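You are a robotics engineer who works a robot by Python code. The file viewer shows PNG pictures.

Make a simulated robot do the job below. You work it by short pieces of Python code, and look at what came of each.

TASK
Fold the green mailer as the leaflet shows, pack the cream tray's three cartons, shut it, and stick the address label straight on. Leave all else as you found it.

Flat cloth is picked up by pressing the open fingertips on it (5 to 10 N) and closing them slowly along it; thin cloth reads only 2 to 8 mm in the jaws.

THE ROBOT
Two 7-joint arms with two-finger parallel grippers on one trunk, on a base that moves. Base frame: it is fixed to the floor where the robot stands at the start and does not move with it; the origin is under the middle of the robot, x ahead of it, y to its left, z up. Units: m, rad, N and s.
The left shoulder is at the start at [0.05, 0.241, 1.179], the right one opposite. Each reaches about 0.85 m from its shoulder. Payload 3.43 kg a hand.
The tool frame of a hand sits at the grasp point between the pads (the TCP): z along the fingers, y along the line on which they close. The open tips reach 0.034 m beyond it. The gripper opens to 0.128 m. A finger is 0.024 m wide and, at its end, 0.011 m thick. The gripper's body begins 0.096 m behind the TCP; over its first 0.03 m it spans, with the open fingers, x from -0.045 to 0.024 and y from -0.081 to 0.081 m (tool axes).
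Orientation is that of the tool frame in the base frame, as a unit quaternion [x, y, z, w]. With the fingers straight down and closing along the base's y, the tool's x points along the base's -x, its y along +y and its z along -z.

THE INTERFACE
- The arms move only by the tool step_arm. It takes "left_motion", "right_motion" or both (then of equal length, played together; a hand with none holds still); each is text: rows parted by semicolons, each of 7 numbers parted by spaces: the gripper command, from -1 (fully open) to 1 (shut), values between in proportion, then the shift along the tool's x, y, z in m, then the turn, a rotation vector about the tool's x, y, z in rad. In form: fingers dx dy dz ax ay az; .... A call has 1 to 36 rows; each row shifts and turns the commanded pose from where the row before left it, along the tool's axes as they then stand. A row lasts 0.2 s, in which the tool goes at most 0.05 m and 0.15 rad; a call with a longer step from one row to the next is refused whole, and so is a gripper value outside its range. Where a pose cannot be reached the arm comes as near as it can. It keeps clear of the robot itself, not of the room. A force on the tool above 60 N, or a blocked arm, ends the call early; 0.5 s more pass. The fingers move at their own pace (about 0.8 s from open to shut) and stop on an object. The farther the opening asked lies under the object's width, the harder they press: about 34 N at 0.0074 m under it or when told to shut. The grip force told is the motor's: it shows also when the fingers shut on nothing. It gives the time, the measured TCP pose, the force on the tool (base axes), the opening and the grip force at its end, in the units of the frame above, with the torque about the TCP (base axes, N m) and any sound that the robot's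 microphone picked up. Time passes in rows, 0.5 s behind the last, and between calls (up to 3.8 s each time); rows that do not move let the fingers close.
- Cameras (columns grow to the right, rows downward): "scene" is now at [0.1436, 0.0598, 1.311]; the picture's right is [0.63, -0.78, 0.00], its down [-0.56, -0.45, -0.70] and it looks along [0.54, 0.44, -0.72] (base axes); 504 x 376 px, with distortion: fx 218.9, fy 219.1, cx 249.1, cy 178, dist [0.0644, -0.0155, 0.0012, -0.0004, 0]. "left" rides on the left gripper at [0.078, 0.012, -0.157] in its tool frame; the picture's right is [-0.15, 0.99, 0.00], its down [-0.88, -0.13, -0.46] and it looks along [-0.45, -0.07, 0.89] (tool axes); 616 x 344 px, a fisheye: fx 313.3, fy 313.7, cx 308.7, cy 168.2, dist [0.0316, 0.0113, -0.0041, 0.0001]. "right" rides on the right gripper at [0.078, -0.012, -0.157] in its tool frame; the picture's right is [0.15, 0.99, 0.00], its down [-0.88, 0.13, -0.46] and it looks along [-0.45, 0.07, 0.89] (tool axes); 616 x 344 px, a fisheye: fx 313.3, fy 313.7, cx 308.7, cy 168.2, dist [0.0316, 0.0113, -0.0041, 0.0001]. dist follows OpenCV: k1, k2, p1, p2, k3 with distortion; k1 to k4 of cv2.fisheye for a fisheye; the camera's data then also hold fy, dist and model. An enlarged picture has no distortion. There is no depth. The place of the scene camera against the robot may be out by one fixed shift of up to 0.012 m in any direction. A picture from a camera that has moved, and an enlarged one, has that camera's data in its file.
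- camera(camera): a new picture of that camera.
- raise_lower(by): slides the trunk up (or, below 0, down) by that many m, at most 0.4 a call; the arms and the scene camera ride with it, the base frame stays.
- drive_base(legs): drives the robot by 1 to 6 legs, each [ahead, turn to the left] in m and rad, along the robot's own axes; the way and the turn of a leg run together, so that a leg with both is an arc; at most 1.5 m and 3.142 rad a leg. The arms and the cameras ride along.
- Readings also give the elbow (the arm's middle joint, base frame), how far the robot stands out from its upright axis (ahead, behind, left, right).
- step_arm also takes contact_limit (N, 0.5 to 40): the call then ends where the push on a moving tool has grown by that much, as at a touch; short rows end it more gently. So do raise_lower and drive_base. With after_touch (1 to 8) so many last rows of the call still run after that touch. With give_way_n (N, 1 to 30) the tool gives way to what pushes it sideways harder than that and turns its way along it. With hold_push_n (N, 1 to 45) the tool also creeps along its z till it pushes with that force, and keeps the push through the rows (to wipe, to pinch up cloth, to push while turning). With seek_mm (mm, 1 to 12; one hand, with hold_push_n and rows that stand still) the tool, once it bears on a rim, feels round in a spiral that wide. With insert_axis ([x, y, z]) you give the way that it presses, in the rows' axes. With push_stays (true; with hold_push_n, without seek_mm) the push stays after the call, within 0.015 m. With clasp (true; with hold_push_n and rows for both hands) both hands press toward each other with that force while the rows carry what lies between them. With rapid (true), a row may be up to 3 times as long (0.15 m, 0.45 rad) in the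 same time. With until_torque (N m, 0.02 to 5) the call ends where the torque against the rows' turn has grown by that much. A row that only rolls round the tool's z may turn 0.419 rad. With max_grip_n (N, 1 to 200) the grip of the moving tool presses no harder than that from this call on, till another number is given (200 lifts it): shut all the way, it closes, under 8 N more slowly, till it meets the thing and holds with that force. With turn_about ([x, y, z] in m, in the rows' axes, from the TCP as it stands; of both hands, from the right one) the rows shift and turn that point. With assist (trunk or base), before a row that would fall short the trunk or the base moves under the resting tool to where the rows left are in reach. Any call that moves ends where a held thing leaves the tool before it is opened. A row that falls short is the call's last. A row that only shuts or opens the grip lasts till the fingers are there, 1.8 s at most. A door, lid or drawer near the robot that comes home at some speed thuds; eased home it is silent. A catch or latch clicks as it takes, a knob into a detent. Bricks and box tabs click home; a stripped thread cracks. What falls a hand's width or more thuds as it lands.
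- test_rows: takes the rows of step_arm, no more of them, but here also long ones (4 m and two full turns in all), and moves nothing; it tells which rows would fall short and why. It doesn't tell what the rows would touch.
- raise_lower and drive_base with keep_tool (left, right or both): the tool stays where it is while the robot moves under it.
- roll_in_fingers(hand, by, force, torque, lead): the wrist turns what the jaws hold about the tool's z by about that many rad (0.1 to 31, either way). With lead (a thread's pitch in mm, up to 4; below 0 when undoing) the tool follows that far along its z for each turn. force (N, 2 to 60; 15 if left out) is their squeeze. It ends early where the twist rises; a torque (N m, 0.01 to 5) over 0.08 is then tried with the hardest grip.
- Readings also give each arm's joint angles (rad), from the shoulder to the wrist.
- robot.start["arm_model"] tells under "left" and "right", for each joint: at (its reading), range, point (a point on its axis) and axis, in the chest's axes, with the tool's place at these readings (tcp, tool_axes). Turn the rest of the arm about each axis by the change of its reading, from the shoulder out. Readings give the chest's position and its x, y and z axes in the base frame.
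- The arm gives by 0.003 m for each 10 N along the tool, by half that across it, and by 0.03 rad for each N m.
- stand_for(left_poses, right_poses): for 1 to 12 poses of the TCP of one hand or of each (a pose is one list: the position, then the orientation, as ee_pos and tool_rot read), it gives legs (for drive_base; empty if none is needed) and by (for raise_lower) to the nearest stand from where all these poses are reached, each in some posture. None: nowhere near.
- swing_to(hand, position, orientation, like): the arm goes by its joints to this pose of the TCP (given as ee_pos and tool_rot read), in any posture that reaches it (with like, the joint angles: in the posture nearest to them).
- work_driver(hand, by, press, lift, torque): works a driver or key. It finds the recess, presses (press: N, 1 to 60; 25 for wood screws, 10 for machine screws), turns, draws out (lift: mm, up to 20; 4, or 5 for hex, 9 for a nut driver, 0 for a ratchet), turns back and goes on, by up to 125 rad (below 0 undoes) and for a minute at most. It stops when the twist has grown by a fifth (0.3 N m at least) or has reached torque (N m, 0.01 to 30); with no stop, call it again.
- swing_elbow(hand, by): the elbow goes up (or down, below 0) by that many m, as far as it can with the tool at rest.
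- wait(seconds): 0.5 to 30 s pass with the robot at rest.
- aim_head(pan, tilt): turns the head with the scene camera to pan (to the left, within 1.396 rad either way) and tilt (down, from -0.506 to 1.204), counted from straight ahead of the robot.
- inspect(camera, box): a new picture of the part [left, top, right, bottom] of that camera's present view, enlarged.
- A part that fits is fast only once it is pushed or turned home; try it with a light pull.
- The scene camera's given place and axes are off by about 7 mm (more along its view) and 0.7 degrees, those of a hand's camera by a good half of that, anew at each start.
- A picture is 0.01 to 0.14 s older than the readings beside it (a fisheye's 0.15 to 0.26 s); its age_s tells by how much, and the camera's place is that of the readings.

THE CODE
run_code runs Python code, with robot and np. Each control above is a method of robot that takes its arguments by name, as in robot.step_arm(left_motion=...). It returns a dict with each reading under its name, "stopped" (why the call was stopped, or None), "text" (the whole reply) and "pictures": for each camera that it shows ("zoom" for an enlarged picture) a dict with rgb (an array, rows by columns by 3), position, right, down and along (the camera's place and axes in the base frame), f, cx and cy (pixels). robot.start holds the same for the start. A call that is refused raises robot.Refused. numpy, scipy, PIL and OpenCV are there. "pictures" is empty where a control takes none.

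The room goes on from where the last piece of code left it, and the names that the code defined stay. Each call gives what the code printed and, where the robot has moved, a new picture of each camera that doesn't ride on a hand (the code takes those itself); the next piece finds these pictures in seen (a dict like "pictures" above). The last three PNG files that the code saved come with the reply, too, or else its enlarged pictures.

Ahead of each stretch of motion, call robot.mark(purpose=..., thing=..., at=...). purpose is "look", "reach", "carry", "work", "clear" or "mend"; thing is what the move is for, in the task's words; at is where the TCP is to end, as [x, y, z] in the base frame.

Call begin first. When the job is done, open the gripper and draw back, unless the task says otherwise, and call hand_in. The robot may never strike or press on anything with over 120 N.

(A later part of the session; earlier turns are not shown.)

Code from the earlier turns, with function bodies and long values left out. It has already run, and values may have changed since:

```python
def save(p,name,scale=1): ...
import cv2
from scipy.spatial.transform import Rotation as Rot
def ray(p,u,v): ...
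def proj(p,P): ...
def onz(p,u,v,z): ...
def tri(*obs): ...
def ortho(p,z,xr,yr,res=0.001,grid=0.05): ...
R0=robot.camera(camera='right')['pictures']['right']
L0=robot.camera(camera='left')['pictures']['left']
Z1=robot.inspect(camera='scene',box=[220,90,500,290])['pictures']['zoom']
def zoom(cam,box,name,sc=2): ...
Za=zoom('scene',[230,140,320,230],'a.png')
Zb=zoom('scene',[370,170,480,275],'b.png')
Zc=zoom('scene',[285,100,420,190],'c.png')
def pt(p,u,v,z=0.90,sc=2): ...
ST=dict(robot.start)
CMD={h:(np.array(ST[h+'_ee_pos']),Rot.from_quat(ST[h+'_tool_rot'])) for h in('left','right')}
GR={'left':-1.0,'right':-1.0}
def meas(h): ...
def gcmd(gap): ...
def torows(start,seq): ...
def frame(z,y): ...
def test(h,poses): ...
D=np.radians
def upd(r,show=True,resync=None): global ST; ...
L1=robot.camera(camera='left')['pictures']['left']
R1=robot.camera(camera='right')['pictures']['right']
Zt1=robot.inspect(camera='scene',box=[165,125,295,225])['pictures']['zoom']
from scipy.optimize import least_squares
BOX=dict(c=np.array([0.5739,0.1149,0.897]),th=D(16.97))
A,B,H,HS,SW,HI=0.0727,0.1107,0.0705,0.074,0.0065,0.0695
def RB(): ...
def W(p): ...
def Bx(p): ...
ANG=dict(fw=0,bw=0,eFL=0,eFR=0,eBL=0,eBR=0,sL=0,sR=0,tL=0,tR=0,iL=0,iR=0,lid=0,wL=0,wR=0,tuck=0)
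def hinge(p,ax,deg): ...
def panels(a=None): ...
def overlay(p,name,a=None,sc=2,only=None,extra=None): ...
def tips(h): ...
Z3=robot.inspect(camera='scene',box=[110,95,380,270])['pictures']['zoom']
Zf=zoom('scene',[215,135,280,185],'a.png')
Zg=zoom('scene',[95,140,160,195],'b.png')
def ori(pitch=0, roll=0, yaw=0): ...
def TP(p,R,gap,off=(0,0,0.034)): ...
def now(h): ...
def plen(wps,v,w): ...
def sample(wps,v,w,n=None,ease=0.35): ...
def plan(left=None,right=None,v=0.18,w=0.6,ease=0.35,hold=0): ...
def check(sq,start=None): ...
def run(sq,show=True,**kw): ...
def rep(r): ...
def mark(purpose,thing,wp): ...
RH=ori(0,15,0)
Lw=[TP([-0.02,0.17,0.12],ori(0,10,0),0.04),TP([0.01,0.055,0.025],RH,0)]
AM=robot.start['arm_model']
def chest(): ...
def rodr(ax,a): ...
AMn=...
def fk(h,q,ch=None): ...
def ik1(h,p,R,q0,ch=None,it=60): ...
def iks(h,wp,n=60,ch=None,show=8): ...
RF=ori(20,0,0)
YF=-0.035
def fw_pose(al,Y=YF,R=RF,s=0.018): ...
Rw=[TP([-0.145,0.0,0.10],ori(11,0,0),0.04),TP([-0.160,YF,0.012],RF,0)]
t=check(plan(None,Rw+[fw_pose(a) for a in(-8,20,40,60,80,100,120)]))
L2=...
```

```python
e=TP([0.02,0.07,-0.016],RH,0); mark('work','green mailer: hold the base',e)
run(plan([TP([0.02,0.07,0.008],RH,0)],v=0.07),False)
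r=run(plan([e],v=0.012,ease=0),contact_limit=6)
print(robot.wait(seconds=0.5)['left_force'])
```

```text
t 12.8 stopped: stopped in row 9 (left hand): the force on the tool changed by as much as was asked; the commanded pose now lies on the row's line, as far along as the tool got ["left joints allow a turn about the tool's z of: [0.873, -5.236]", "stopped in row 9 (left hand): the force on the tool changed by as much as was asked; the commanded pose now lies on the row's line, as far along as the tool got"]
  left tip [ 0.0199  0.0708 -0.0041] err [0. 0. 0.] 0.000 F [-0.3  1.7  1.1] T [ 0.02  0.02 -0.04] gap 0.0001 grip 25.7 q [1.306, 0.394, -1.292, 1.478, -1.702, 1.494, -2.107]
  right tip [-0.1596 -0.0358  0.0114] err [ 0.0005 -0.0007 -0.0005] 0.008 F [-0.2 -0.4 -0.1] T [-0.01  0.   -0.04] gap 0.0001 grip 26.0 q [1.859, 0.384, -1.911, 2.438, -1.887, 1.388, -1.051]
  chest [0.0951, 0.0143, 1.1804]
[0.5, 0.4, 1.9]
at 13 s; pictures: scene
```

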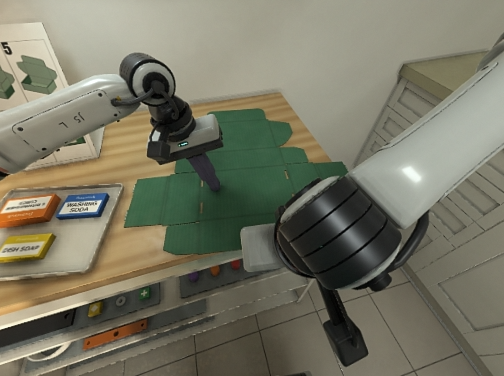

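```python
from scipy.ndimage import map_coordinates
L3=robot.camera(camera='left')['pictures']['left']; R3=robot.camera(camera='right')['pictures']['right']
Z4=robot.inspect(camera='scene',box=[110,95,300,265])['pictures']['zoom']
CAL={k:np.zeros(6) for k in('scene','left','right')}
def cal(p,cam,c=None):
    c=CAL[cam] if c is None else c
    M=np.stack([p['right'],p['down'],p['along']],1); U,_,Vt=np.linalg.svd(M); M=U@Vt; M2=M@Rot.from_rotvec(c[3:]).as_matrix()
    q=dict(p); q['position']=np.array(p['position'])+M@c[:3]; q['right'],q['down'],q['along']=M2.T; return q
# outline segments of the flat blank (a,b,outward normal)
segs=[]
for s in(1,-1):
    segs+=[((-.143,s*.02),(-.143,s*.105),(-1,0)),((-.12,s*.175),(-.08,s*.175),(0,s)),((.08,s*.175),(.12,s*.175),(0,s)),
           ((-.066,s*.197),(-.066,s*.255),(-1,0)),((.066,s*.197),(.066,s*.255),(1,0)),((-.018,s*.2607),(.018,s*.2607),(0,s)),
           ((.21,s*.1645),(.248,s*.1645),(0,s)),((.3505,s*.005),(.3505,s*.07),(1,0)),((.29,s*.0965),(.33,s*.0965),(0,s))]
    for sx in(1,-1):
        segs+=[((sx*.0375-.009,s*.1035),(sx*.0375+.009,s*.1035),(0,s)),((sx*.0375-.009,s*.108),(sx*.0375+.009,s*.108),(0,-s))]
EP=[];EN=[];EG=[]
for k,(a,b,n) in enumerate(segs):
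    for t in np.linspace(0,1,5): EP.append(np.array(a)*(1-t)+np.array(b)*t);EN.append(n);EG.append(k%13 if k%13<11 else k%13-2)
EP=np.array(EP);EN=np.array(EN,float);EG=np.array(EG)
ZT=0.8828
def mp(x):
    Q=(EP+EN*x[5:16][EG][:,None])*x[3:5]; return np.c_[Q@rodr([0,0,1],x[2])[:2,:2].T+x[:2],np.full(len(Q),ZT)]
views=[(Z1,'scene'),(Za,'scene'),(Zb,'scene'),(Zc,'scene'),(Z3,'scene'),(Z4,'scene'),(R0,'right'),(R1,'right'),(R3,'right'),(L0,'left'),(L1,'left'),(L2,'left'),(L3,'left')]
ci={'scene':16,'left':22,'right':28}
x=np.zeros(34); x[:5]=[0.571,0.116,D(17),1.02,1.02]
x[16:19]=[0,0,0.008]
def findobs(x,rng):
    obs=[];P=mp(x); N=np.c_[EN@rodr([0,0,1],x[2])[:2,:2].T,np.zeros(len(EN))]
    for p,cam in views:
        q=cal(p,cam,x[ci[cam]:ci[cam]+6]); g=p['rgb'][...,1].astype(float)-p['rgb'][...,0]; ts=np.linspace(-rng,rng,61); o=[]
        for i in range(len(P)):
            if EG[i]>=9 and rng>0.004: continue
            uv=proj(q,P[i]+ts[:,None]*N[i])
            if not np.isfinite(uv).all() or uv.min()<2 or (uv[:,0]>g.shape[1]-3).any() or (uv[:,1]>g.shape[0]-3).any(): continue
            v=map_coordinates(g,[uv[:,1],uv[:,0]],order=1); v0=v[:5].mean()
            if v0<16 or v.min()>0.2*v0: continue
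            j=np.argmax(v<(v0+max(v.min(),-v0*0.6))/2)
            if j>2: o.append((i,uv[j]))
        obs.append(o)
    return obs,N
tipobs=[('left',L2,TP([0.0199,0.0697,0.0607],RH,0.128),[((435.5,310.5),-1),((802,261),1)])]
def handpt(cam,pt):
    s=1 if cam=='left' else -1
    return pt
def res(x,obs,N):
    P=mp(x); r=[]
    for (p,cam),o in zip(views,obs):
        if not o: continue
        q=cal(p,cam,x[ci[cam]:ci[cam]+6]); I=[a for a,b in o]; U=np.array([b for a,b in o])
        u0=proj(q,P[I]); T=np.cross(N[I],[0,0,1]); t=proj(q,P[I]+0.002*T)-u0; t/=np.linalg.norm(t,axis=1)[:,None]
        d=U-u0; r.append((d[:,0]*t[:,1]-d[:,1]*t[:,0])/(1.5 if cam!='scene' else 2.0))
    return np.concatenate(r)
TIPV=[(L1,'left',[0.2678,0.4541,1.0659],[-0.149,0.989,-0.001,0.0],[((435.5/2-.25,310.5/2-.25),-1),((802/2-.25,261/2-.25),1)]),
      (R1,'right',[0.4366,0.1655,1.11],[-0.148,0.989,0.001,-0.001],[((426/2-.25,260/2-.25),-1),((806/2-.25,315/2-.25),1)]),
      (Zf,'scene',[0.4366,0.1655,1.11],[-0.148,0.989,0.001,-0.001],[]),
      (Zg,'scene',[0.4366,0.1655,1.11],[-0.148,0.989,0.001,-0.001],[((689/2-.25,565/2-.25),1)])]
def res2(x):
    r=[]
    for p,cam,pos,qt,ob in TIPV:
        for uv,s in ob:
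            r+=list((proj(cal(p,cam,x[ci[cam]:ci[cam]+6]),np.array(pos)+Rot.from_quat(qt).apply([0,s*0.064,0.034]))[0]-uv)/(1.2 if cam!='scene' else 6))
    r+=list(x[5:16]/0.001)+list(x[16:19]/0.008)+list(x[19:22]/D(.7))
    for k in(22,28): r+=list(x[k:k+3]/0.003)+list(x[k+3:k+6]/D(.4))
    return np.array(r)
for rng in(0.016,0.012,0.008,0.004,0.003):
    obs,N=findobs(x,rng)
    f=lambda x:np.r_[(lambda r:np.sign(r)*np.sqrt(np.log1p(r*r)))(res(x,obs,N)),res2(x)]
    x=least_squares(f,x,x_scale=0.01).x
    print(rng,[len(o) for o in obs],np.median(np.abs(res(x,obs,N))))
print(x[:5],np.degrees(x[2]),x[5:16]); print(x[16:].reshape(3,6)); print(res2(x)[:10])
```

```text
0.016 [44, 15, 10, 24, 84, 48, 39, 49, 38, 24, 36, 32, 28] 0.19491920425305617
0.012 [78, 27, 22, 25, 83, 54, 38, 48, 38, 26, 39, 36, 36] 0.1488691475398336
0.008 [78, 28, 22, 25, 83, 54, 37, 50, 38, 28, 39, 36, 36] 0.14227137910774834
0.004 [118, 48, 42, 57, 121, 84, 71, 79, 65, 24, 25, 76, 71] 0.10658343874978038
0.003 [118, 48, 42, 58, 121, 84, 67, 78, 63, 22, 23, 71, 62] 0.0879648485072235
[0.5757 0.115  0.2817 1.0076 1.013 ] 16.14052894321898 [ 0.0001  0.0002  0.0002  0.0005  0.0008  0.0003 -0.0004 -0.0003 -0.0002 -0.0004  0.0002]
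[[-0.0057  0.004   0.0079 -0.0033  0.0107  0.0111]
 [ 0.002   0.0039 -0.007   0.0032  0.003   0.0013]
 [ 0.0019  0.0007 -0.     -0.0021 -0.0093  0.0012]]
[ 0.3289  0.8041 -2.1659  0.3148  2.4129  0.8541 -0.2758 -1.0528 -1.1463 -0.2969]
at 13 s; pictures: 057_zoom.png
```

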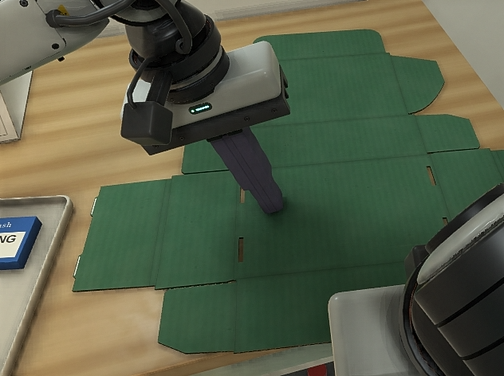

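```python
for k,i in ci.items(): CAL[k]=x[i:i+6].copy()
BOX['c']=np.array([x[0],x[1],ZT]); BOX['th']=x[2]
A,B,H,HS,SW,HI=0.0733,0.1121,0.0710,0.0750,0.0066,0.0708
def panels(a=None):
    a={**ANG,**(a or {})}; out={}
    def add(n,T,pts): out[n]=(np.c_[np.array(pts),np.zeros(len(pts)),np.ones(len(pts))]@T.T)[:,:3]
    I=np.eye(4); add('base',I,[(-A,B),(A,B),(A,-B),(-A,-B)]); b=B-.001; wl=.103
    Tf=hinge([-A,0,0],[0,1,0],a['fw']); Tb=hinge([A,0,0],[0,-1,0],a['bw'])
    add('fw',Tf,[(-A,b),(-A-H,b),(-A-H,-b),(-A,-b)]); add('bw',Tb,[(A,b),(A+H,b),(A+H,-b),(A,-b)])
    Tl=Tb@hinge([A+H,0,0],[0,-1,0],a['lid']); x0=A+H; x1=0.2842
    add('lid',Tl,[(x0,wl),(x1,wl),(x1,-wl),(x0,-wl)])
    add('tuck',Tl@hinge([x1,0,0],[0,-1,0],a['tuck']),[(x1,.0975),(.3375,.0975),(.3485,.092),(.353,.081),(.353,-.081),(.3485,-.092),(.3375,-.0975),(x1,-.0975)])
    for s,n in((1,'L'),(-1,'R')):
        for T,sx,m in((Tf,-1,'F'),(Tb,1,'B')):
            add('e'+m+n,T@hinge([0,s*b,0],[s,0,0],a['e'+m+n]),[(sx*(A+.003),s*b),(sx*(A+.003),s*.1775),(sx*.128,s*.1775),(sx*.143,s*.151),(sx*.143,s*b)])
        Ts=hinge([0,s*B,0],[s,0,0],a['s'+n]); y1=B+HS; y2=y1+SW; y3=y2+HI
        add('s'+n,Ts,[(-.0726,s*B),(-.0726,s*y1),(.0726,s*y1),(.0726,s*B)])
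        Tt=Ts@hinge([0,s*y1,0],[s,0,0],a['t'+n]); add('t'+n,Tt,[(-.0672,s*y1),(-.0672,s*y2),(.0672,s*y2),(.0672,s*y1)])
        Ti=Tt@hinge([0,s*y2,0],[s,0,0],a['i'+n]); add('i'+n,Ti,[(-.0672,s*y2),(-.0672,s*y3),(.0672,s*y3),(.0672,s*y2)])
        add('w'+n,Tl@hinge([0,s*wl,0],[s,0,0],a['w'+n]),[(.147,s*wl),(.154,s*.1256),(.1733,s*.150),(.205,s*.1662),(.2554,s*.1662),(.280,s*wl)])
        for sx in(-1,1): add('slot%s%d'%(n,sx),I,[(sx*.0378-.014,s*.1045),(sx*.0378+.014,s*.1045),(sx*.0378+.014,s*.1092),(sx*.0378-.014,s*.1092)])
    return out
def cam(c): return cal(robot.camera(camera=c)['pictures'][c],c)
def zm(c,box): return cal(robot.inspect(camera=c,box=[int(b) for b in box])['pictures']['zoom'],c)
def shift(h,d):
    return (CMD[h][0]+RB().apply(d),CMD[h][1],GR[h])
run(plan([shift('left',[0,0,-0.0035])],v=0.02,ease=0,hold=2))
Rw=[fw_pose(a) for a in(-10,5,20,35,50,68,80,95,110)]
Rw[0]=(Rw[0][0]+RB().apply([-0.003,0,0]),)+Rw[0][1:]
sq=plan(None,Rw,v=0.06,hold=2); t=check(sq); print(t)
if t.startswith('every'):
    mark('work','green mailer: fold up the front wall',Rw[-1]); run(sq)
    L4=cam('left'); R4=cam('right'); overlay(L4,'a.png',dict(fw=110)); overlay(R4,'b.png',dict(fw=110)); overlay(zm('scene',[110,95,380,290]),'c.png',dict(fw=110))
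```

```text
t 13.9 stopped: None ["left joints allow a turn about the tool's z of: [0.873, -5.411]"]
  left tip [0.0139 0.0729 0.0016] err [-0.0013 -0.0004  0.003 ] 0.002 F [0.2 3.3 6.5] T [ 0.13  0.01 -0.03] gap 0.0001 grip 26.1 q [1.306, 0.394, -1.293, 1.477, -1.705, 1.492, -2.107]
  right tip [-0.1629 -0.0358  0.0178] err [ 0.0003 -0.0006 -0.0004] 0.005 F [ 0.2 -0.1  0.1] T [ 0.03 -0.01  0.  ] gap 0.0001 grip 26.6 q [1.859, 0.384, -1.911, 2.438, -1.888, 1.388, -1.049]
  chest [0.0947, 0.0143, 1.1805]
every row is in reach
t 18.0 stopped: None ["right joints allow a turn about the tool's z of: [4.712, -1.571]"]
  left tip [0.0145 0.0727 0.0017] err [-0.0008 -0.0005  0.0031] 0.004 F [1.7 0.8 5.6] T [ 0.02 -0.08  0.03] gap 0.0001 grip 26.1 q [1.306, 0.394, -1.292, 1.477, -1.703, 1.491, -2.11]
  right tip [-0.0703 -0.0376  0.0461] err [-0.0019 -0.0024 -0.0002] 0.010 F [-4.2 -3.9  1.7] T [-0.11  0.08 -0.12] gap 0.0001 grip 26.0 q [1.904, 0.471, -1.885, 2.161, -1.758, 1.326, -1.419]
  chest [0.0944, 0.0135, 1.1788]
at 18 s; pictures: scene, a.png, b.png, c.png
```

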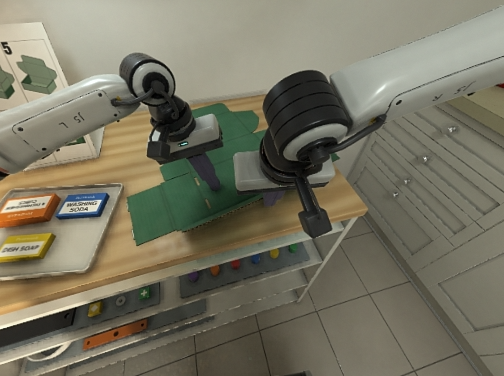

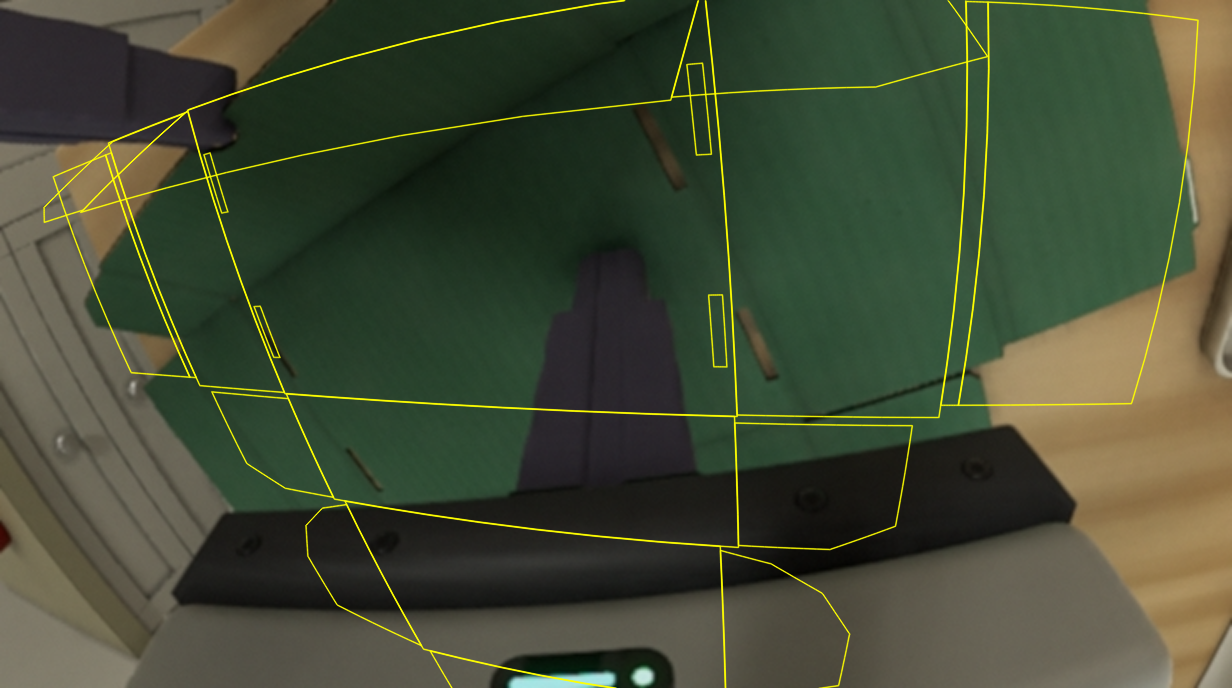

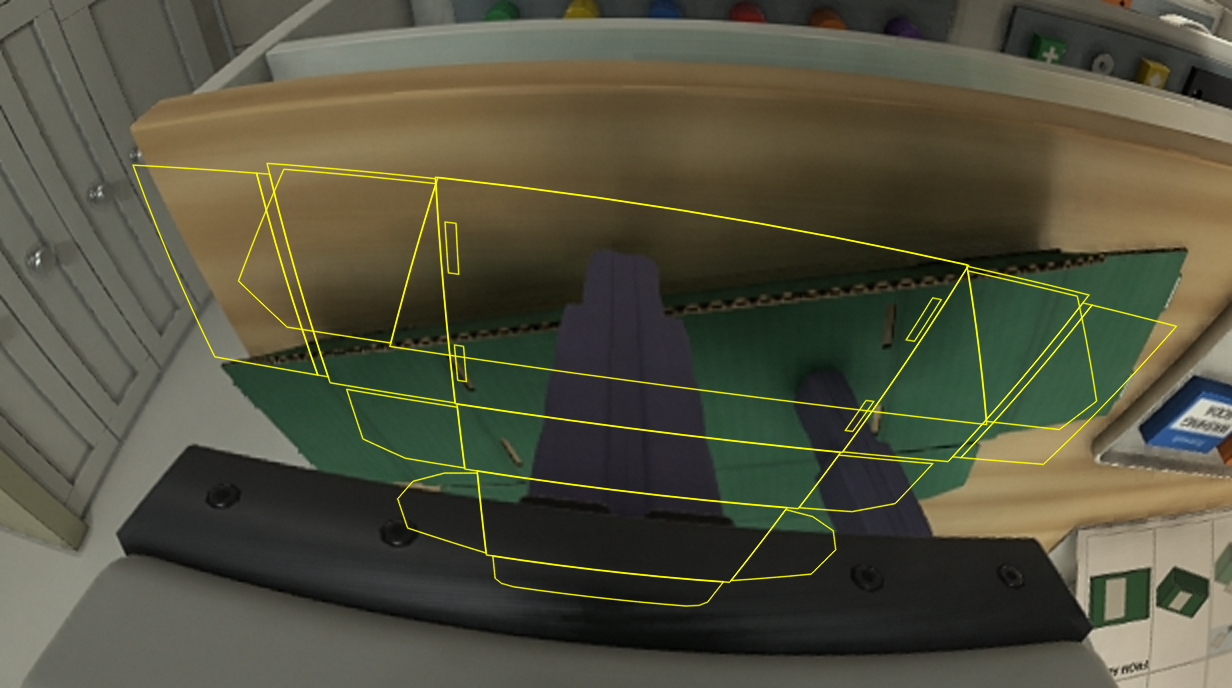

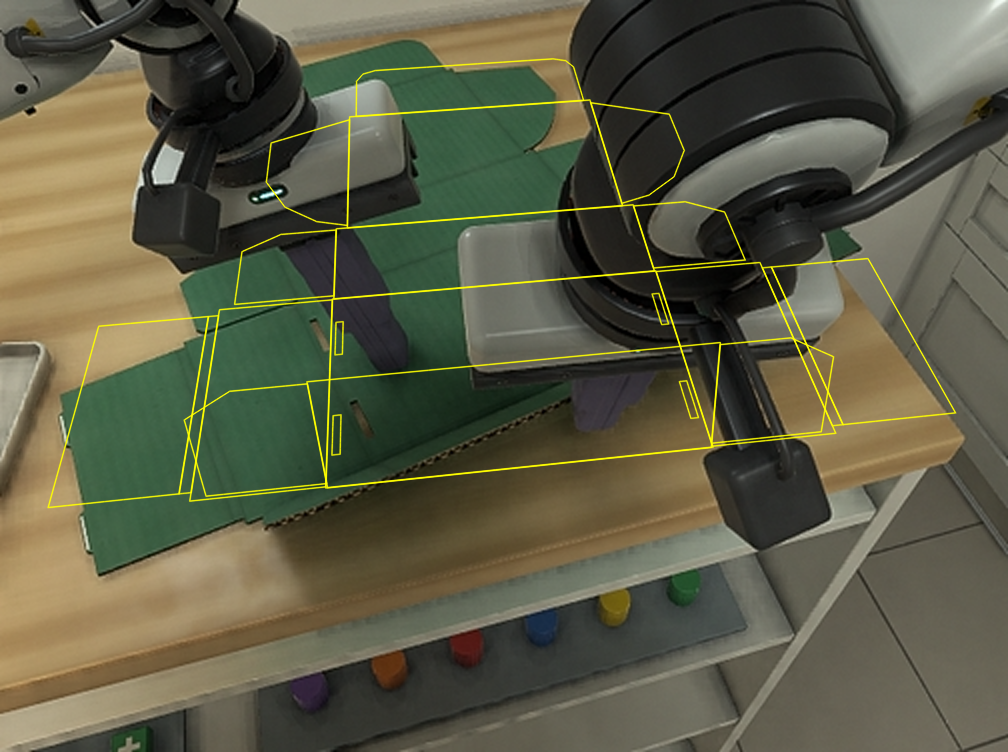

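```python
def hingesT(a=None):
    a={**ANG,**(a or {})}; T={'base':np.eye(4)}; b=B-.001
    T['fw']=hinge([-A,0,0],[0,1,0],a['fw']); T['bw']=hinge([A,0,0],[0,-1,0],a['bw'])
    T['lid']=T['bw']@hinge([A+H,0,0],[0,-1,0],a['lid']); T['tuck']=T['lid']@hinge([0.2842,0,0],[0,-1,0],a['tuck'])
    for s,n in((1,'L'),(-1,'R')):
        T['eF'+n]=T['fw']@hinge([0,s*b,0],[s,0,0],a['eF'+n]); T['eB'+n]=T['bw']@hinge([0,s*b,0],[s,0,0],a['eB'+n])
        T['s'+n]=hinge([0,s*B,0],[s,0,0],a['s'+n]); T['t'+n]=T['s'+n]@hinge([0,s*(B+HS),0],[s,0,0],a['t'+n]); T['i'+n]=T['t'+n]@hinge([0,s*(B+HS+SW),0],[s,0,0],a['i'+n])
        T['w'+n]=T['lid']@hinge([0,s*.103,0],[s,0,0],a['w'+n])
    return T
def PP(panel,x,y,z=0,a=None): return (hingesT(a)[panel]@np.array([x,y,z,1]))[:3]
def fit(obs,free=(),pose=True,sc=2):
    def setx(x):
        if pose: BOX['c'][:2]=x[:2]; BOX['th']=x[2]
        for k,v in zip(free,x[3:]): ANG[k]=float(v)
    def f(x):
        setx(x); T=hingesT(); r=[]
        for p,n,xy,uv in obs:
            u=(np.array(uv)+.5)/sc-.5
            if isinstance(xy[0],tuple):
                Q=np.array([(T[n]@np.array([*(np.array(xy[0])*(1-t)+np.array(xy[1])*t),0,1]))[:3] for t in np.linspace(0,1,41)]); U=proj(p,W(Q))
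                j=int(np.clip(np.nanargmin(np.linalg.norm(U-u,axis=1)),0,39)); t=U[j+1]-U[j]; t/=np.linalg.norm(t); d=u-U[j]; r+=[d[0]*t[1]-d[1]*t[0],0]
            else: r+=list(proj(p,W((T[n]@np.array([xy[0],xy[1],0,1]))[:3]))[0]-u)
        return np.nan_to_num(np.array(r),nan=100)
    x0=np.r_[BOX['c'][:2],BOX['th'],[ANG[k] for k in free]]
    s=least_squares(f,x0,x_scale=np.r_[.001,.001,.01,np.ones(len(free))],loss='soft_l1',f_scale=2); r=f(s.x)
    print('box',BOX['c'],'%.2f'%np.degrees(BOX['th']),{k:round(ANG[k],1) for k in free},'res',np.round(np.linalg.norm(r.reshape(-1,2),axis=1),1))
Z5=zm('scene',[110,95,380,290])
SY=.1069; SX=.0378; YE=B+HS+SW+HI
BOX['th']+=D(20); ANG['fw']=55
fit([(Z5,'base',(SX,SY),(319,334)),(Z5,'base',(-SX,SY),(361,419)),(Z5,'iL',(-.0672,YE),(100,572)),(Z5,'iL',(.0672,YE),(62,395)),
     (L4,'base',(SX,SY),(757,342)),(L4,'base',(-SX,SY),(660,148)),(L4,'base',(SX,-SY),(364,469)),(R4,'base',(SX,-SY),(511,452)),(R4,'iL',(-.0672,YE),(1186,250)),
     (R4,'fw',((-A-H,-.11),(-A-H,.11)),(500,333)),(R4,'fw',((-A-H,-.11),(-A-H,.11)),(800,292)),(Z5,'fw',((-A-H,-.11),(-A-H,.11)),(450,448))],['fw'])
overlay(Z5,'a.png'); overlay(R4,'b.png'); overlay(L4,'c.png')
rep(upd(robot.wait(seconds=0.5),False))
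```

```text
box [0.6183 0.134  0.8828] 37.23 {'fw': 49.9} res [0.3 0.8 2.3 2.1 1.6 2.1 1.9 2.1 1.  0.4 1.7 2.4]
t 18.5 stopped: None []
  left tip [-0.0057  0.0733  0.0017] err [-0.0008 -0.0001  0.0031] 0.005 F [ 2.2 -0.7  6.6] T [ 0.01 -0.06  0.04] gap 0.0001 grip 26.0 q [1.306, 0.396, -1.292, 1.477, -1.702, 1.491, -2.11]
  right tip [-0.1245  0.0008  0.046 ] err [-0.0026 -0.0016 -0.0003] 0.010 F [-4.7 -2.   1.5] T [-0.03  0.15 -0.07] gap 0.0001 grip 26.7 q [1.904, 0.471, -1.885, 2.161, -1.759, 1.326, -1.417]
  chest [0.0944, 0.0135, 1.1788]
at 19 s; pictures: scene, a.png, b.png, c.png
```

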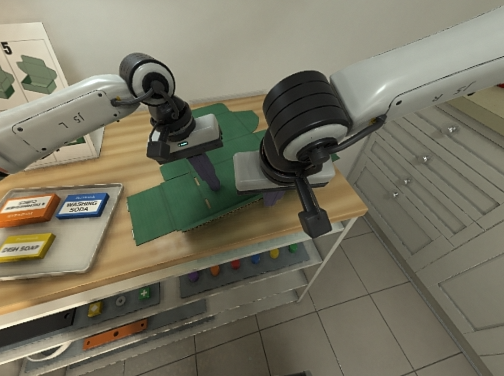

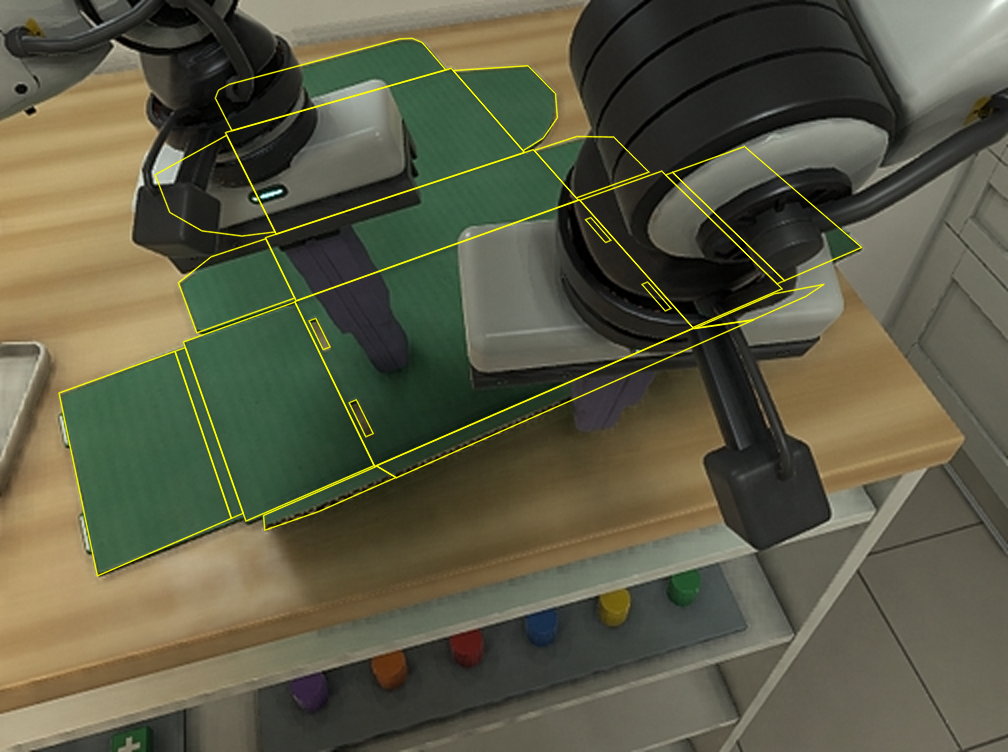

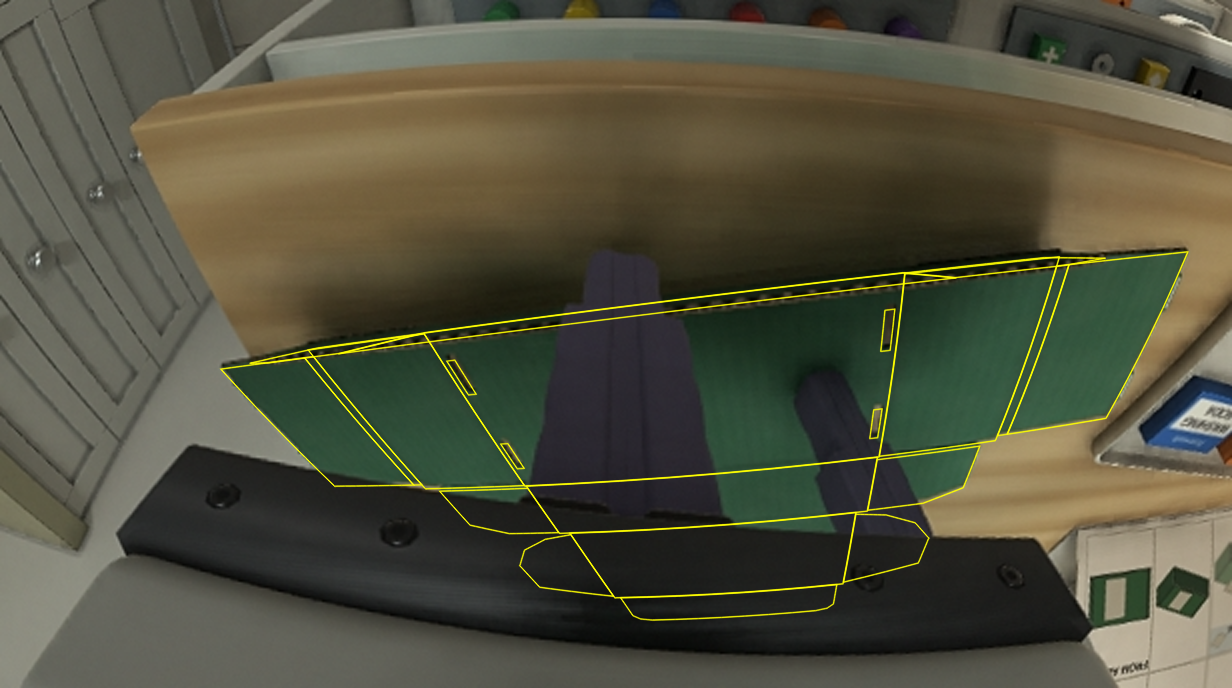

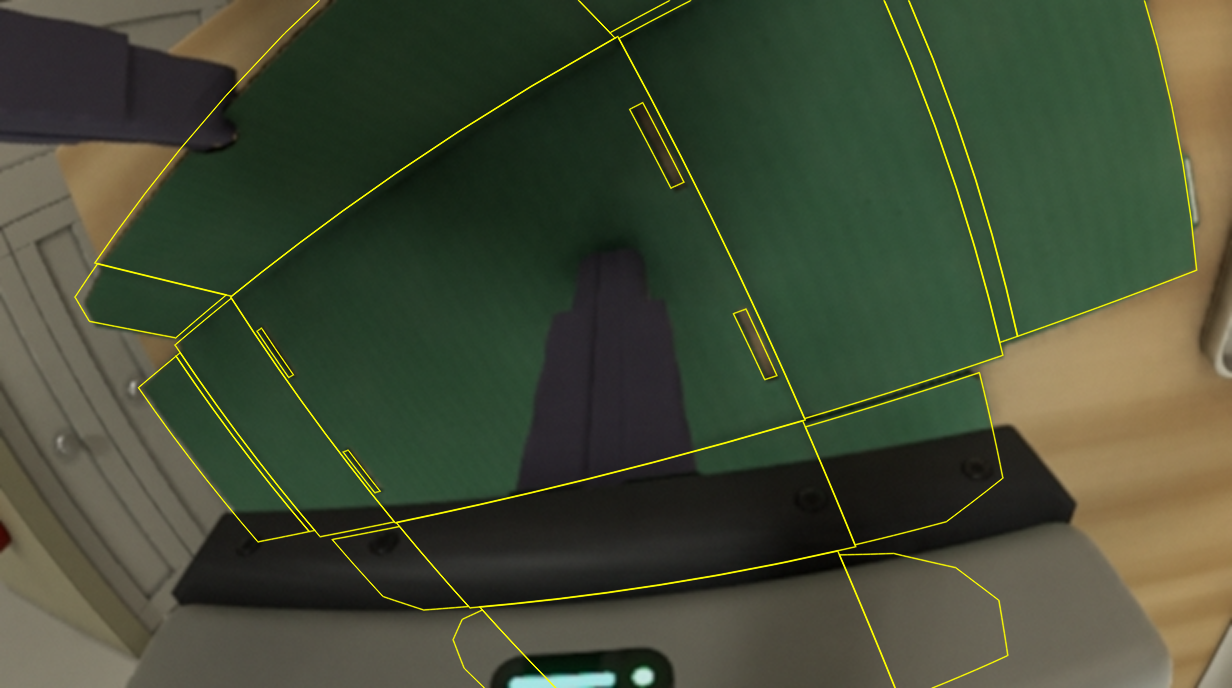

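```python
Zb_,Za_,Z3_,Zt_=cal(Zb,'scene'),cal(Za,'scene'),cal(Z3,'scene'),cal(Zt1,'scene')
zt=ZT-0.002
T0=pt(Z3_,962,466,zt); Tb=pt(Z3_,636,34,zt); Tl=pt(Z3_,0,722,zt); print(T0,Tb,Tl,np.degrees(np.arctan2(*(Tb-T0)[1::-1])),np.degrees(np.arctan2(*(Tl-T0)[1::-1]))-90)
TRAY=[pt(Zt_,u,v,zt+0.016) for u,v in((560,695),(945,345),(475,85),(85,325))]; print(TRAY)
def grip_fw(al,Y=-0.06,yaw=-90,gap=0.0,r=0.046):
    R=ori(90-al,0,yaw); a=D(al); u=np.array([-np.cos(a),0,np.sin(a)]); n=np.array([-np.sin(a),0,-np.cos(a)])
    return TP(np.array([-A,Y,0])+r*u+0.001*n,R,gap)
for yaw in(-90,90):
    print(yaw,ori(0,0,yaw).apply([1,0,0]))
    print(check(plan(None,[shift('right',[-0.035,0,0.01]),grip_fw(55,yaw=yaw,r=0.09)]+[grip_fw(a,yaw=yaw) for a in(55,75,95,115,130)])))
```

```text
[ 0.5744 -0.1602  0.8808] [1.0663 0.0682 0.8808] [0.3462 0.3243 0.8808] 24.899360757219384 25.213676808519793
[array([0.3469, 0.3576, 0.8968]), array([0.5374, 0.4036, 0.8968]), array([0.4811, 0.6327, 0.8968]), array([0.2923, 0.586 , 0.8968])]
-90 [-0.  1.  0.]
right hand would fall short: row 25, 26 (row 25: joint 6 at its end (1 is at the shoulder); short by 0.008 m and 0.105 rad; no clear posture reaches the last pose from here; it does with the base 0.1 m ahead and 0.0 to the left; it does with the tool turned by [0.314, -0.419, 0.0] rad about the base axes; with assist the robot looks for a place from which the rows are in reach)
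90 [-0. -1.  0.]
right hand would fall short: row 20, 21, 22, 23, 24, 25, 26, 27, 28, 29, 30, 31 (row 20: joint 3, 7 at its end (1 is at the shoulder); short by 0.005 m and 0.035 rad; no clear posture reaches the last pose from here; it does with the base 0.1 m ahead and 0.0 to the left; it does with the tool turned by [0.314, -0.419, 0.0] rad about the base axes; with assist the robot looks for a place from which the rows are in reach)
at 19 s; pictures: scene
```

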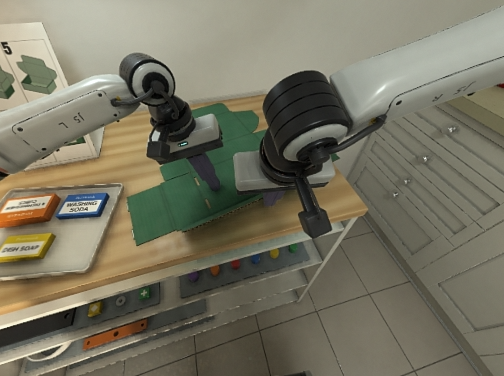

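```python
from scipy.spatial import cKDTree
def boxpts(lo,hi,d=0.006):
    ax=[np.linspace(l,h,max(2,int(np.ceil((h-l)/d))+1)) for l,h in zip(lo,hi)]; G=np.stack(np.meshgrid(*ax,indexing='ij'),-1).reshape(-1,3)
    return G[(np.isclose(G,lo)|np.isclose(G,hi)).any(1)]
BODY=boxpts((-.045,-.081,-.145),(.024,.081,-.096),0.008)
WR=np.array([(0.043*np.cos(a),0.043*np.sin(a),z) for a in np.linspace(0,6.28,24) for z in np.linspace(-.29,-.145,14)])
def hparts(h,wp):
    g=(1-wp[2])*0.064/2; s=1 if h=='left' else -1
    P={'body':BODY,'wrist':WR,'cam':np.r_[boxpts((.062,s*.012-.022,-.195),(.112,s*.012+.022,-.148),0.008),boxpts((.03,-.01,-.2),(.07,.01,-.185),0.01)]}
    for sg,n in((1,'f+'),(-1,'f-')):
        F=np.r_[boxpts((-.012,g,0),(.012,g+.011,.034),0.004),boxpts((-.012,g,-.096),(.012,g+.018,0),0.005)]; P[n]=F*[1,sg,1]
    return {k:Bx(wp[0]+wp[1].apply(v)) for k,v in P.items()}
def panelpts(a=None,d=0.003):
    out={}; T=hingesT(a); flat=panels({k:0 for k in ANG})
    for n,Pn in flat.items():
        if n.startswith('slot'): continue
        lo,hi=Pn.min(0),Pn.max(0); G=np.stack(np.meshgrid(np.linspace(lo[0],hi[0],int((hi[0]-lo[0])/d)+2),np.linspace(lo[1],hi[1],int((hi[1]-lo[1])/d)+2)),-1).reshape(-1,2)
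        key=(n,d)
        if key not in _pc: _pc[key]=G[[cv2.pointPolygonTest(np.float32(Pn[:,:2]*1000),(float(g[0]*1000),float(g[1]*1000)),True)>-0.3 for g in G]]
        G=_pc[key]; out[n]=(np.c_[G,np.full(len(G),-0.001),np.ones(len(G))]@T[n].T)[:,:3]
    return out
_pc={}
TH=D(25.05); TU=np.array([np.cos(TH),np.sin(TH),0]); TV=np.array([-np.sin(TH),np.cos(TH),0])
def Tb_(Pw): Pw=np.atleast_2d(Pw)-T0; return np.c_[Pw@TU,Pw@TV,Pw[:,2]]
def envdist(Pb):
    Q=Tb_(W(Pb)); d=np.c_[np.maximum(-Q[:,0],0),np.maximum(-Q[:,1],0),np.maximum(Q[:,2],0)+np.maximum(-Q[:,2]-0.025,0)]
    out={'table':np.linalg.norm(d,axis=1).min()}
    Pw=W(Pb)-TRAY[0]; e1=(TRAY[1]-TRAY[0]); e2=TRAY[3]-TRAY[0]; l1,l2=np.linalg.norm(e1),np.linalg.norm(e2); a=Pw@e1/l1; b=Pw@e2/l2
    out['tray']=np.linalg.norm(np.c_[np.maximum(np.maximum(-a,a-l1),0),np.maximum(np.maximum(-b,b-l2),0),np.maximum(Pw[:,2]-0.002,0)],axis=1).min()
    return out
def clear(h,wp,a=None,other=None,lim=0.012,skip=()):
    Ph=hparts(h,wp); Pp=panelpts(a); out=[]
    if other is not None:
        Pp['OTHER']=np.concatenate(list(hparts('left' if h=='right' else 'right',other).values()))
    tr={n:cKDTree(v) for n,v in Pp.items()}
    for k,v in Ph.items():
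        ds={n:t.query(v,distance_upper_bound=0.05)[0].min() for n,t in tr.items()}; ds.update(envdist(v))
        out+=['%s-%s %.0f'%(k,n,d*1000) for n,d in ds.items() if d<(lim if n!='OTHER' else 0.03) and n not in skip]
    return out
pre=TP([-0.128,-0.06,0.052],ori(32,0,-90),0.06)
b1=shift('right',[-0.03,0,0.008])
mid=TP([-0.152,-0.03,0.064],ori(27,0,-55),0.025)
sq=plan(None,[b1,mid,pre],v=0.1); print(check(sq))
for q in sq['right'][::3]+[pre]: print(clear('right',q,dict(fw=30),now('left')))
for a in(60,90,120): print(a,clear('right',grip_fw(a),dict(fw=a),now('left')))
```

```text
every row is in reach
['f+-fw 11']
[]
[]
[]
[]
[]
60 ['f+-fw 0', 'f--fw 0']
90 ['f+-fw 0', 'f--fw 0']
120 ['cam-OTHER 13', 'f+-fw 0', 'f--fw 0']
at 19 s; pictures: scene
```

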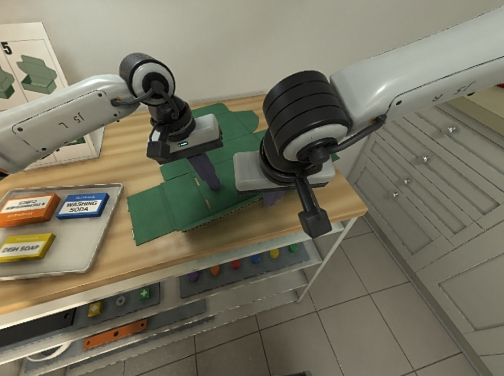

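```python
mark('mend','green mailer: front wall',pre); run(sq)
Z6=zm('scene',[110,95,380,290]); L5=cam('left'); R5=cam('right')
overlay(Z6,'a.png',dict(fw=30)); overlay(R5,'b.png',dict(fw=30)); overlay(L5,'c.png',dict(fw=30))
```

```text
t 21.8 stopped: None ["right joints allow a turn about the tool's z of: [3.491, -2.967]"]
  left tip [-0.0059  0.0733  0.0018] err [-0.0009 -0.0001  0.0031] 0.005 F [ 0.2 -0.4  6.5] T [ 0.02 -0.02  0.  ] gap 0.0001 grip 25.7 q [1.307, 0.396, -1.29, 1.477, -1.698, 1.494, -2.11]
  right tip [-0.1271 -0.0598  0.0513] err [ 0.0009  0.0002 -0.0006] 0.006 F [-0.8  0.8 -0.1] T [-0.02  0.03 -0.06] gap 0.06 grip 0.0 q [1.772, 0.935, -1.841, 2.402, -2.103, 1.192, -0.33]
  chest [0.0961, 0.0143, 1.1774]
at 22 s; pictures: scene, a.png, b.png, c.png
```

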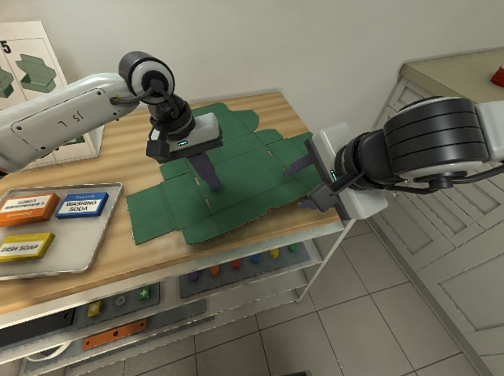

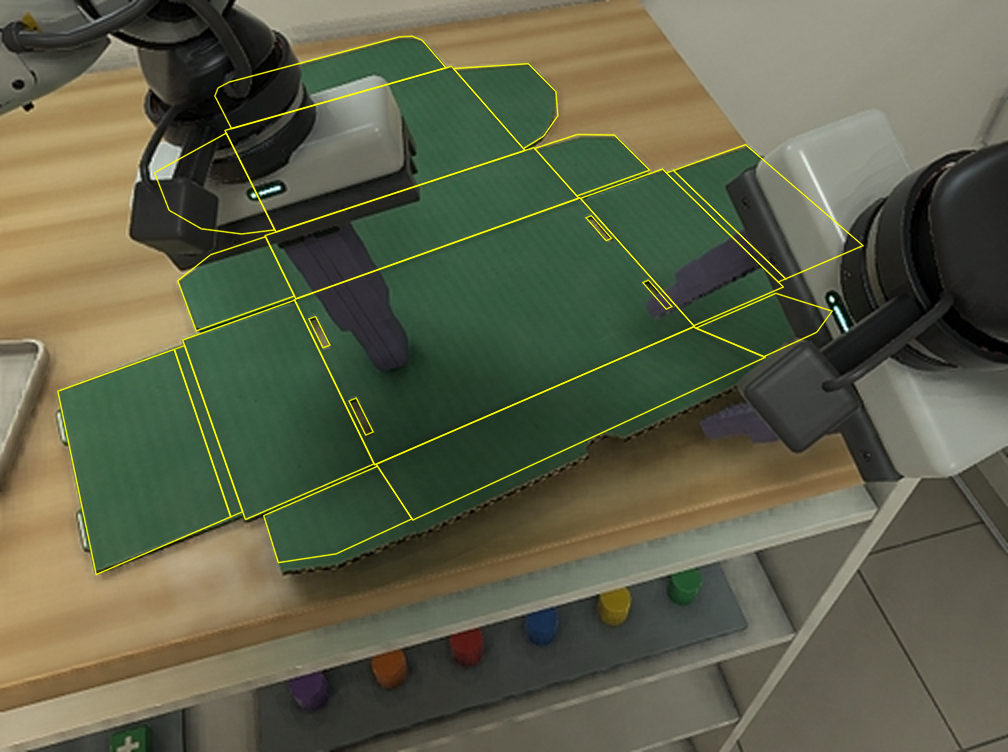

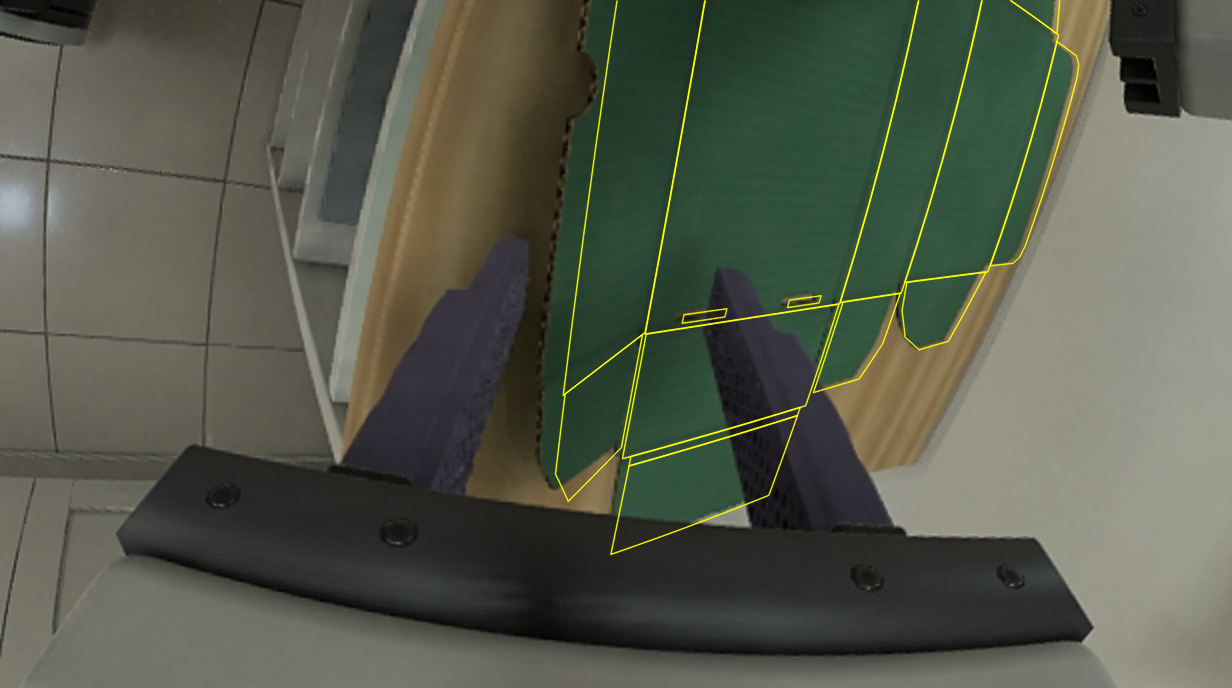

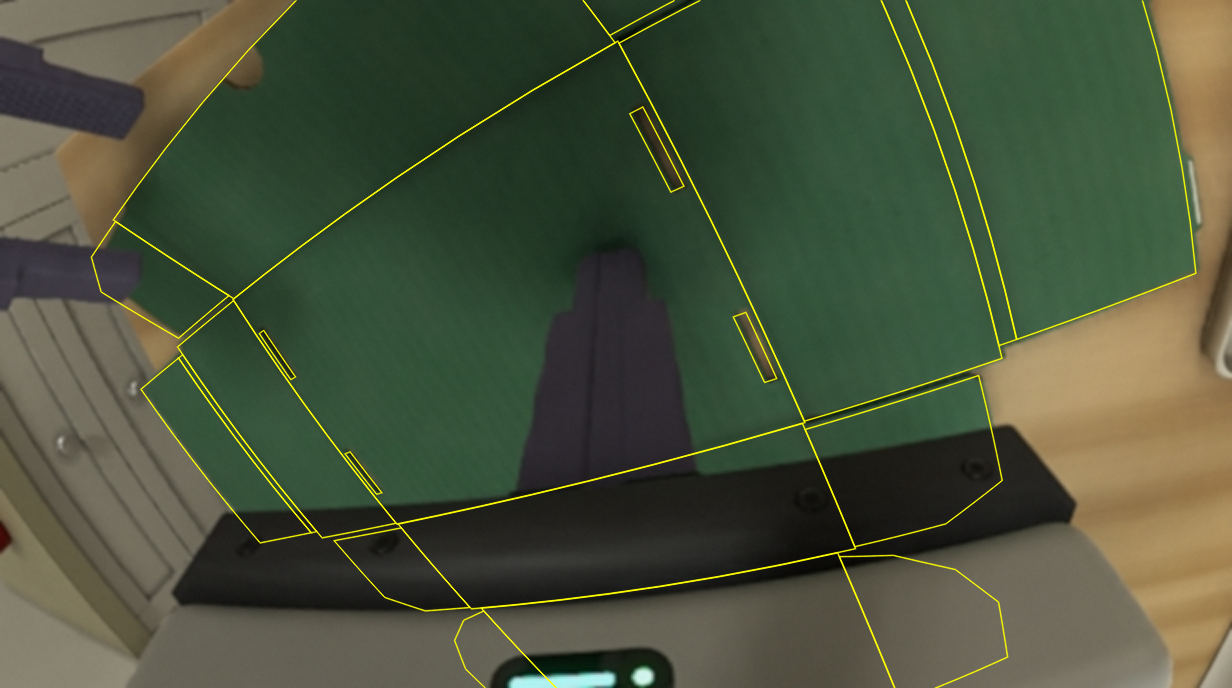

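```python
fit([(Z6,'fw',((-A-H,-.11),(-A-H,.11)),(450,505)),(Z6,'fw',((-A-H,-.11),(-A-H,.11)),(680,406)),(R5,'fw',((-A-H,-.11),(-A-H,.11)),(558,250))],['fw'],pose=False)
def track(h,wps,q0,ch=None):
    q=q0; m=9; qs=[]
    for wp in wps:
        q,pts=ik1(h,wp[0],wp[1],q,ch,it=120)
        if q is None: return None,qs
        rg=AMn[h]['rg']; m=min(m,np.minimum(q-rg[:,0],rg[:,1]-q).min()); qs.append(q)
    return m,qs
class placed:
    def __init__(s,u,v,th): s.n=dict(c=T0+u*TU+v*TV+[0,0,ZT-T0[2]],th=TH+D(th))
    def __enter__(s): s.o=dict(c=BOX['c'].copy(),th=BOX['th']); BOX.update(s.n)
    def __exit__(s,*a): BOX.update(s.o)
def grip_ear(be,side=1,psi=0,gap=0,depth=0.028,X=0.112):
    Rw=Rot.from_euler('y',-D(be)); z=np.array([-np.sin(D(psi)),np.cos(D(psi)),0]); R=Rw*frame(z,[0,0,side])
    return TP(np.array([A,0,0])+Rw.apply([X-A,-.1775+depth,-0.001]),R,gap)
print(Tb_(BOX['c']),frame([0,1,0],[0,0,1]).apply([1,0,0]))
for th,uc,dz in((-20,.125,0),(-20,.125,-.1),(-30,.135,0),(-30,.135,-.08),(-40,.14,0)):
    vc=-0.034-(0.124*np.sin(D(th))-0.1775*np.cos(D(th)))-0.012*abs(np.sin(D(th)))
    with placed(uc,vc,th):
        ch=(chest()[0]+[0,0,dz],chest()[1])
        for side in(1,-1):
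            wps=[grip_ear(b,side) for b in range(0,126,15)]
            sols=iks('right',wps[0],n=30,ch=ch,show=0); best=[]
            for m,q,e in sols:
                mm,qs=track('right',wps,q,ch)
                if mm is not None: best.append((mm,qs,e))
            best.sort(key=lambda x:-x[0]); print(th,round(vc,3),dz,side,len(sols),[(round(b[0],2),np.round(b[1][0],2),np.round(b[1][-1],2)) for b in best[:2]])
```

```text
box [0.6183 0.134  0.8828] 37.23 {'fw': -81.0} res [3.  0.6 1.1]
[[0.1644 0.2478 0.002 ]] [-1.  0.  0.]
  none
-20 0.171 0 1 0 []
  none
-20 0.171 0 -1 0 []
-20 0.171 -0.1 1 10 [(np.float64(0.24), array([ 0.96,  0.67, -0.54,  0.44,  2.36, -1.76, -0.18]), array([ 0.56,  0.78, -0.13,  1.09,  2.3 , -1.61, -1.98])), (np.float64(0.24), array([ 0.96,  0.66, -0.49,  0.44,  2.32, -1.77, -0.18]), array([ 0.55,  0.75, -0.09,  1.09,  2.26, -1.63, -1.97]))]
-20 0.171 -0.1 -1 10 [(np.float64(0.29), array([ 1.04,  0.73, -0.97,  0.44, -0.41,  1.72, -0.26]), array([ 0.66,  0.97, -0.57,  1.09, -0.49,  1.48, -2.15])), (np.float64(0.29), array([ 1.03,  0.72, -0.93,  0.44, -0.44,  1.72, -0.25]), array([ 0.65,  0.95, -0.52,  1.09, -0.52,  1.48, -2.13]))]
-30 0.176 0 1 11 [(np.float64(0.5), array([ 1.11,  0.83, -2.04,  0.65,  0.57,  1.51,  2.42]), array([ 1.06,  1.15, -1.76,  1.2 ,  0.33,  1.23,  0.32])), (np.float64(0.43), array([ 0.59,  0.65, -0.24,  0.65,  2.27, -1.58, -0.28]), array([ 0.23,  0.61,  0.13,  1.2 ,  2.12, -1.5 , -2.1 ]))]
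-30 0.176 0 -1 14 [(np.float64(0.52), array([ 0.69,  0.78, -0.79,  0.65, -0.39,  1.48, -0.41]), array([ 0.27,  0.9 , -0.33,  1.2 , -0.55,  1.29, -2.32])), (np.float64(0.52), array([ 0.69,  0.79, -0.81,  0.64, -0.37,  1.48, -0.42]), array([ 0.27,  0.91, -0.35,  1.2 , -0.53,  1.28, -2.33]))]
-30 0.176 -0.08 1 10 [(np.float64(0.5), array([ 0.51,  0.78, -0.22,  0.99,  2.36, -1.44, -0.05]), array([ 0.24,  0.66,  0.21,  1.41,  2.13, -1.46, -1.87])), (np.float64(0.24), array([ 0.58,  0.9 , -0.52,  0.99,  2.62, -1.36, -0.16]), array([ 0.21,  0.85, -0.01,  1.41,  2.38, -1.31, -1.99]))]
-30 0.176 -0.08 -1 12 [(np.float64(0.7), array([ 0.74,  1.01, -0.92,  0.99, -0.22,  1.31, -0.3 ]), array([ 0.32,  1.11, -0.43,  1.41, -0.36,  1.16, -2.25])), (np.float64(0.69), array([ 0.69,  0.98, -0.8 ,  0.99, -0.31,  1.32, -0.26]), array([ 0.26,  1.04, -0.28,  1.41, -0.48,  1.19, -2.16]))]
-40 0.174 0 1 13 [(np.float64(0.41), array([ 0.19,  0.77, -0.14,  1.13,  2.45, -1.23, -0.23]), array([-0.05,  0.57,  0.27,  1.51,  2.11, -1.27, -2.04])), (np.float64(0.25), array([ 0.37,  0.25,  0.71,  1.13,  1.51, -1.75, -0.01]), array([ 0.2 ,  0.14,  0.74,  1.51,  1.57, -1.76, -1.91]))]
-40 0.174 0 -1 11 [(np.float64(0.71), array([ 0.19,  0.75, -0.11,  1.13, -0.72,  1.25, -0.22]), array([-0.04,  0.55,  0.29,  1.51, -1.05,  1.29, -2.03])), (np.float64(0.65), array([ 0.36,  1.  , -0.68,  1.12, -0.18,  1.12, -0.49]), array([-0.09,  0.94, -0.12,  1.51, -0.49,  1.  , -2.35]))]
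at 22 s; pictures: none, as the robot has not moved
```

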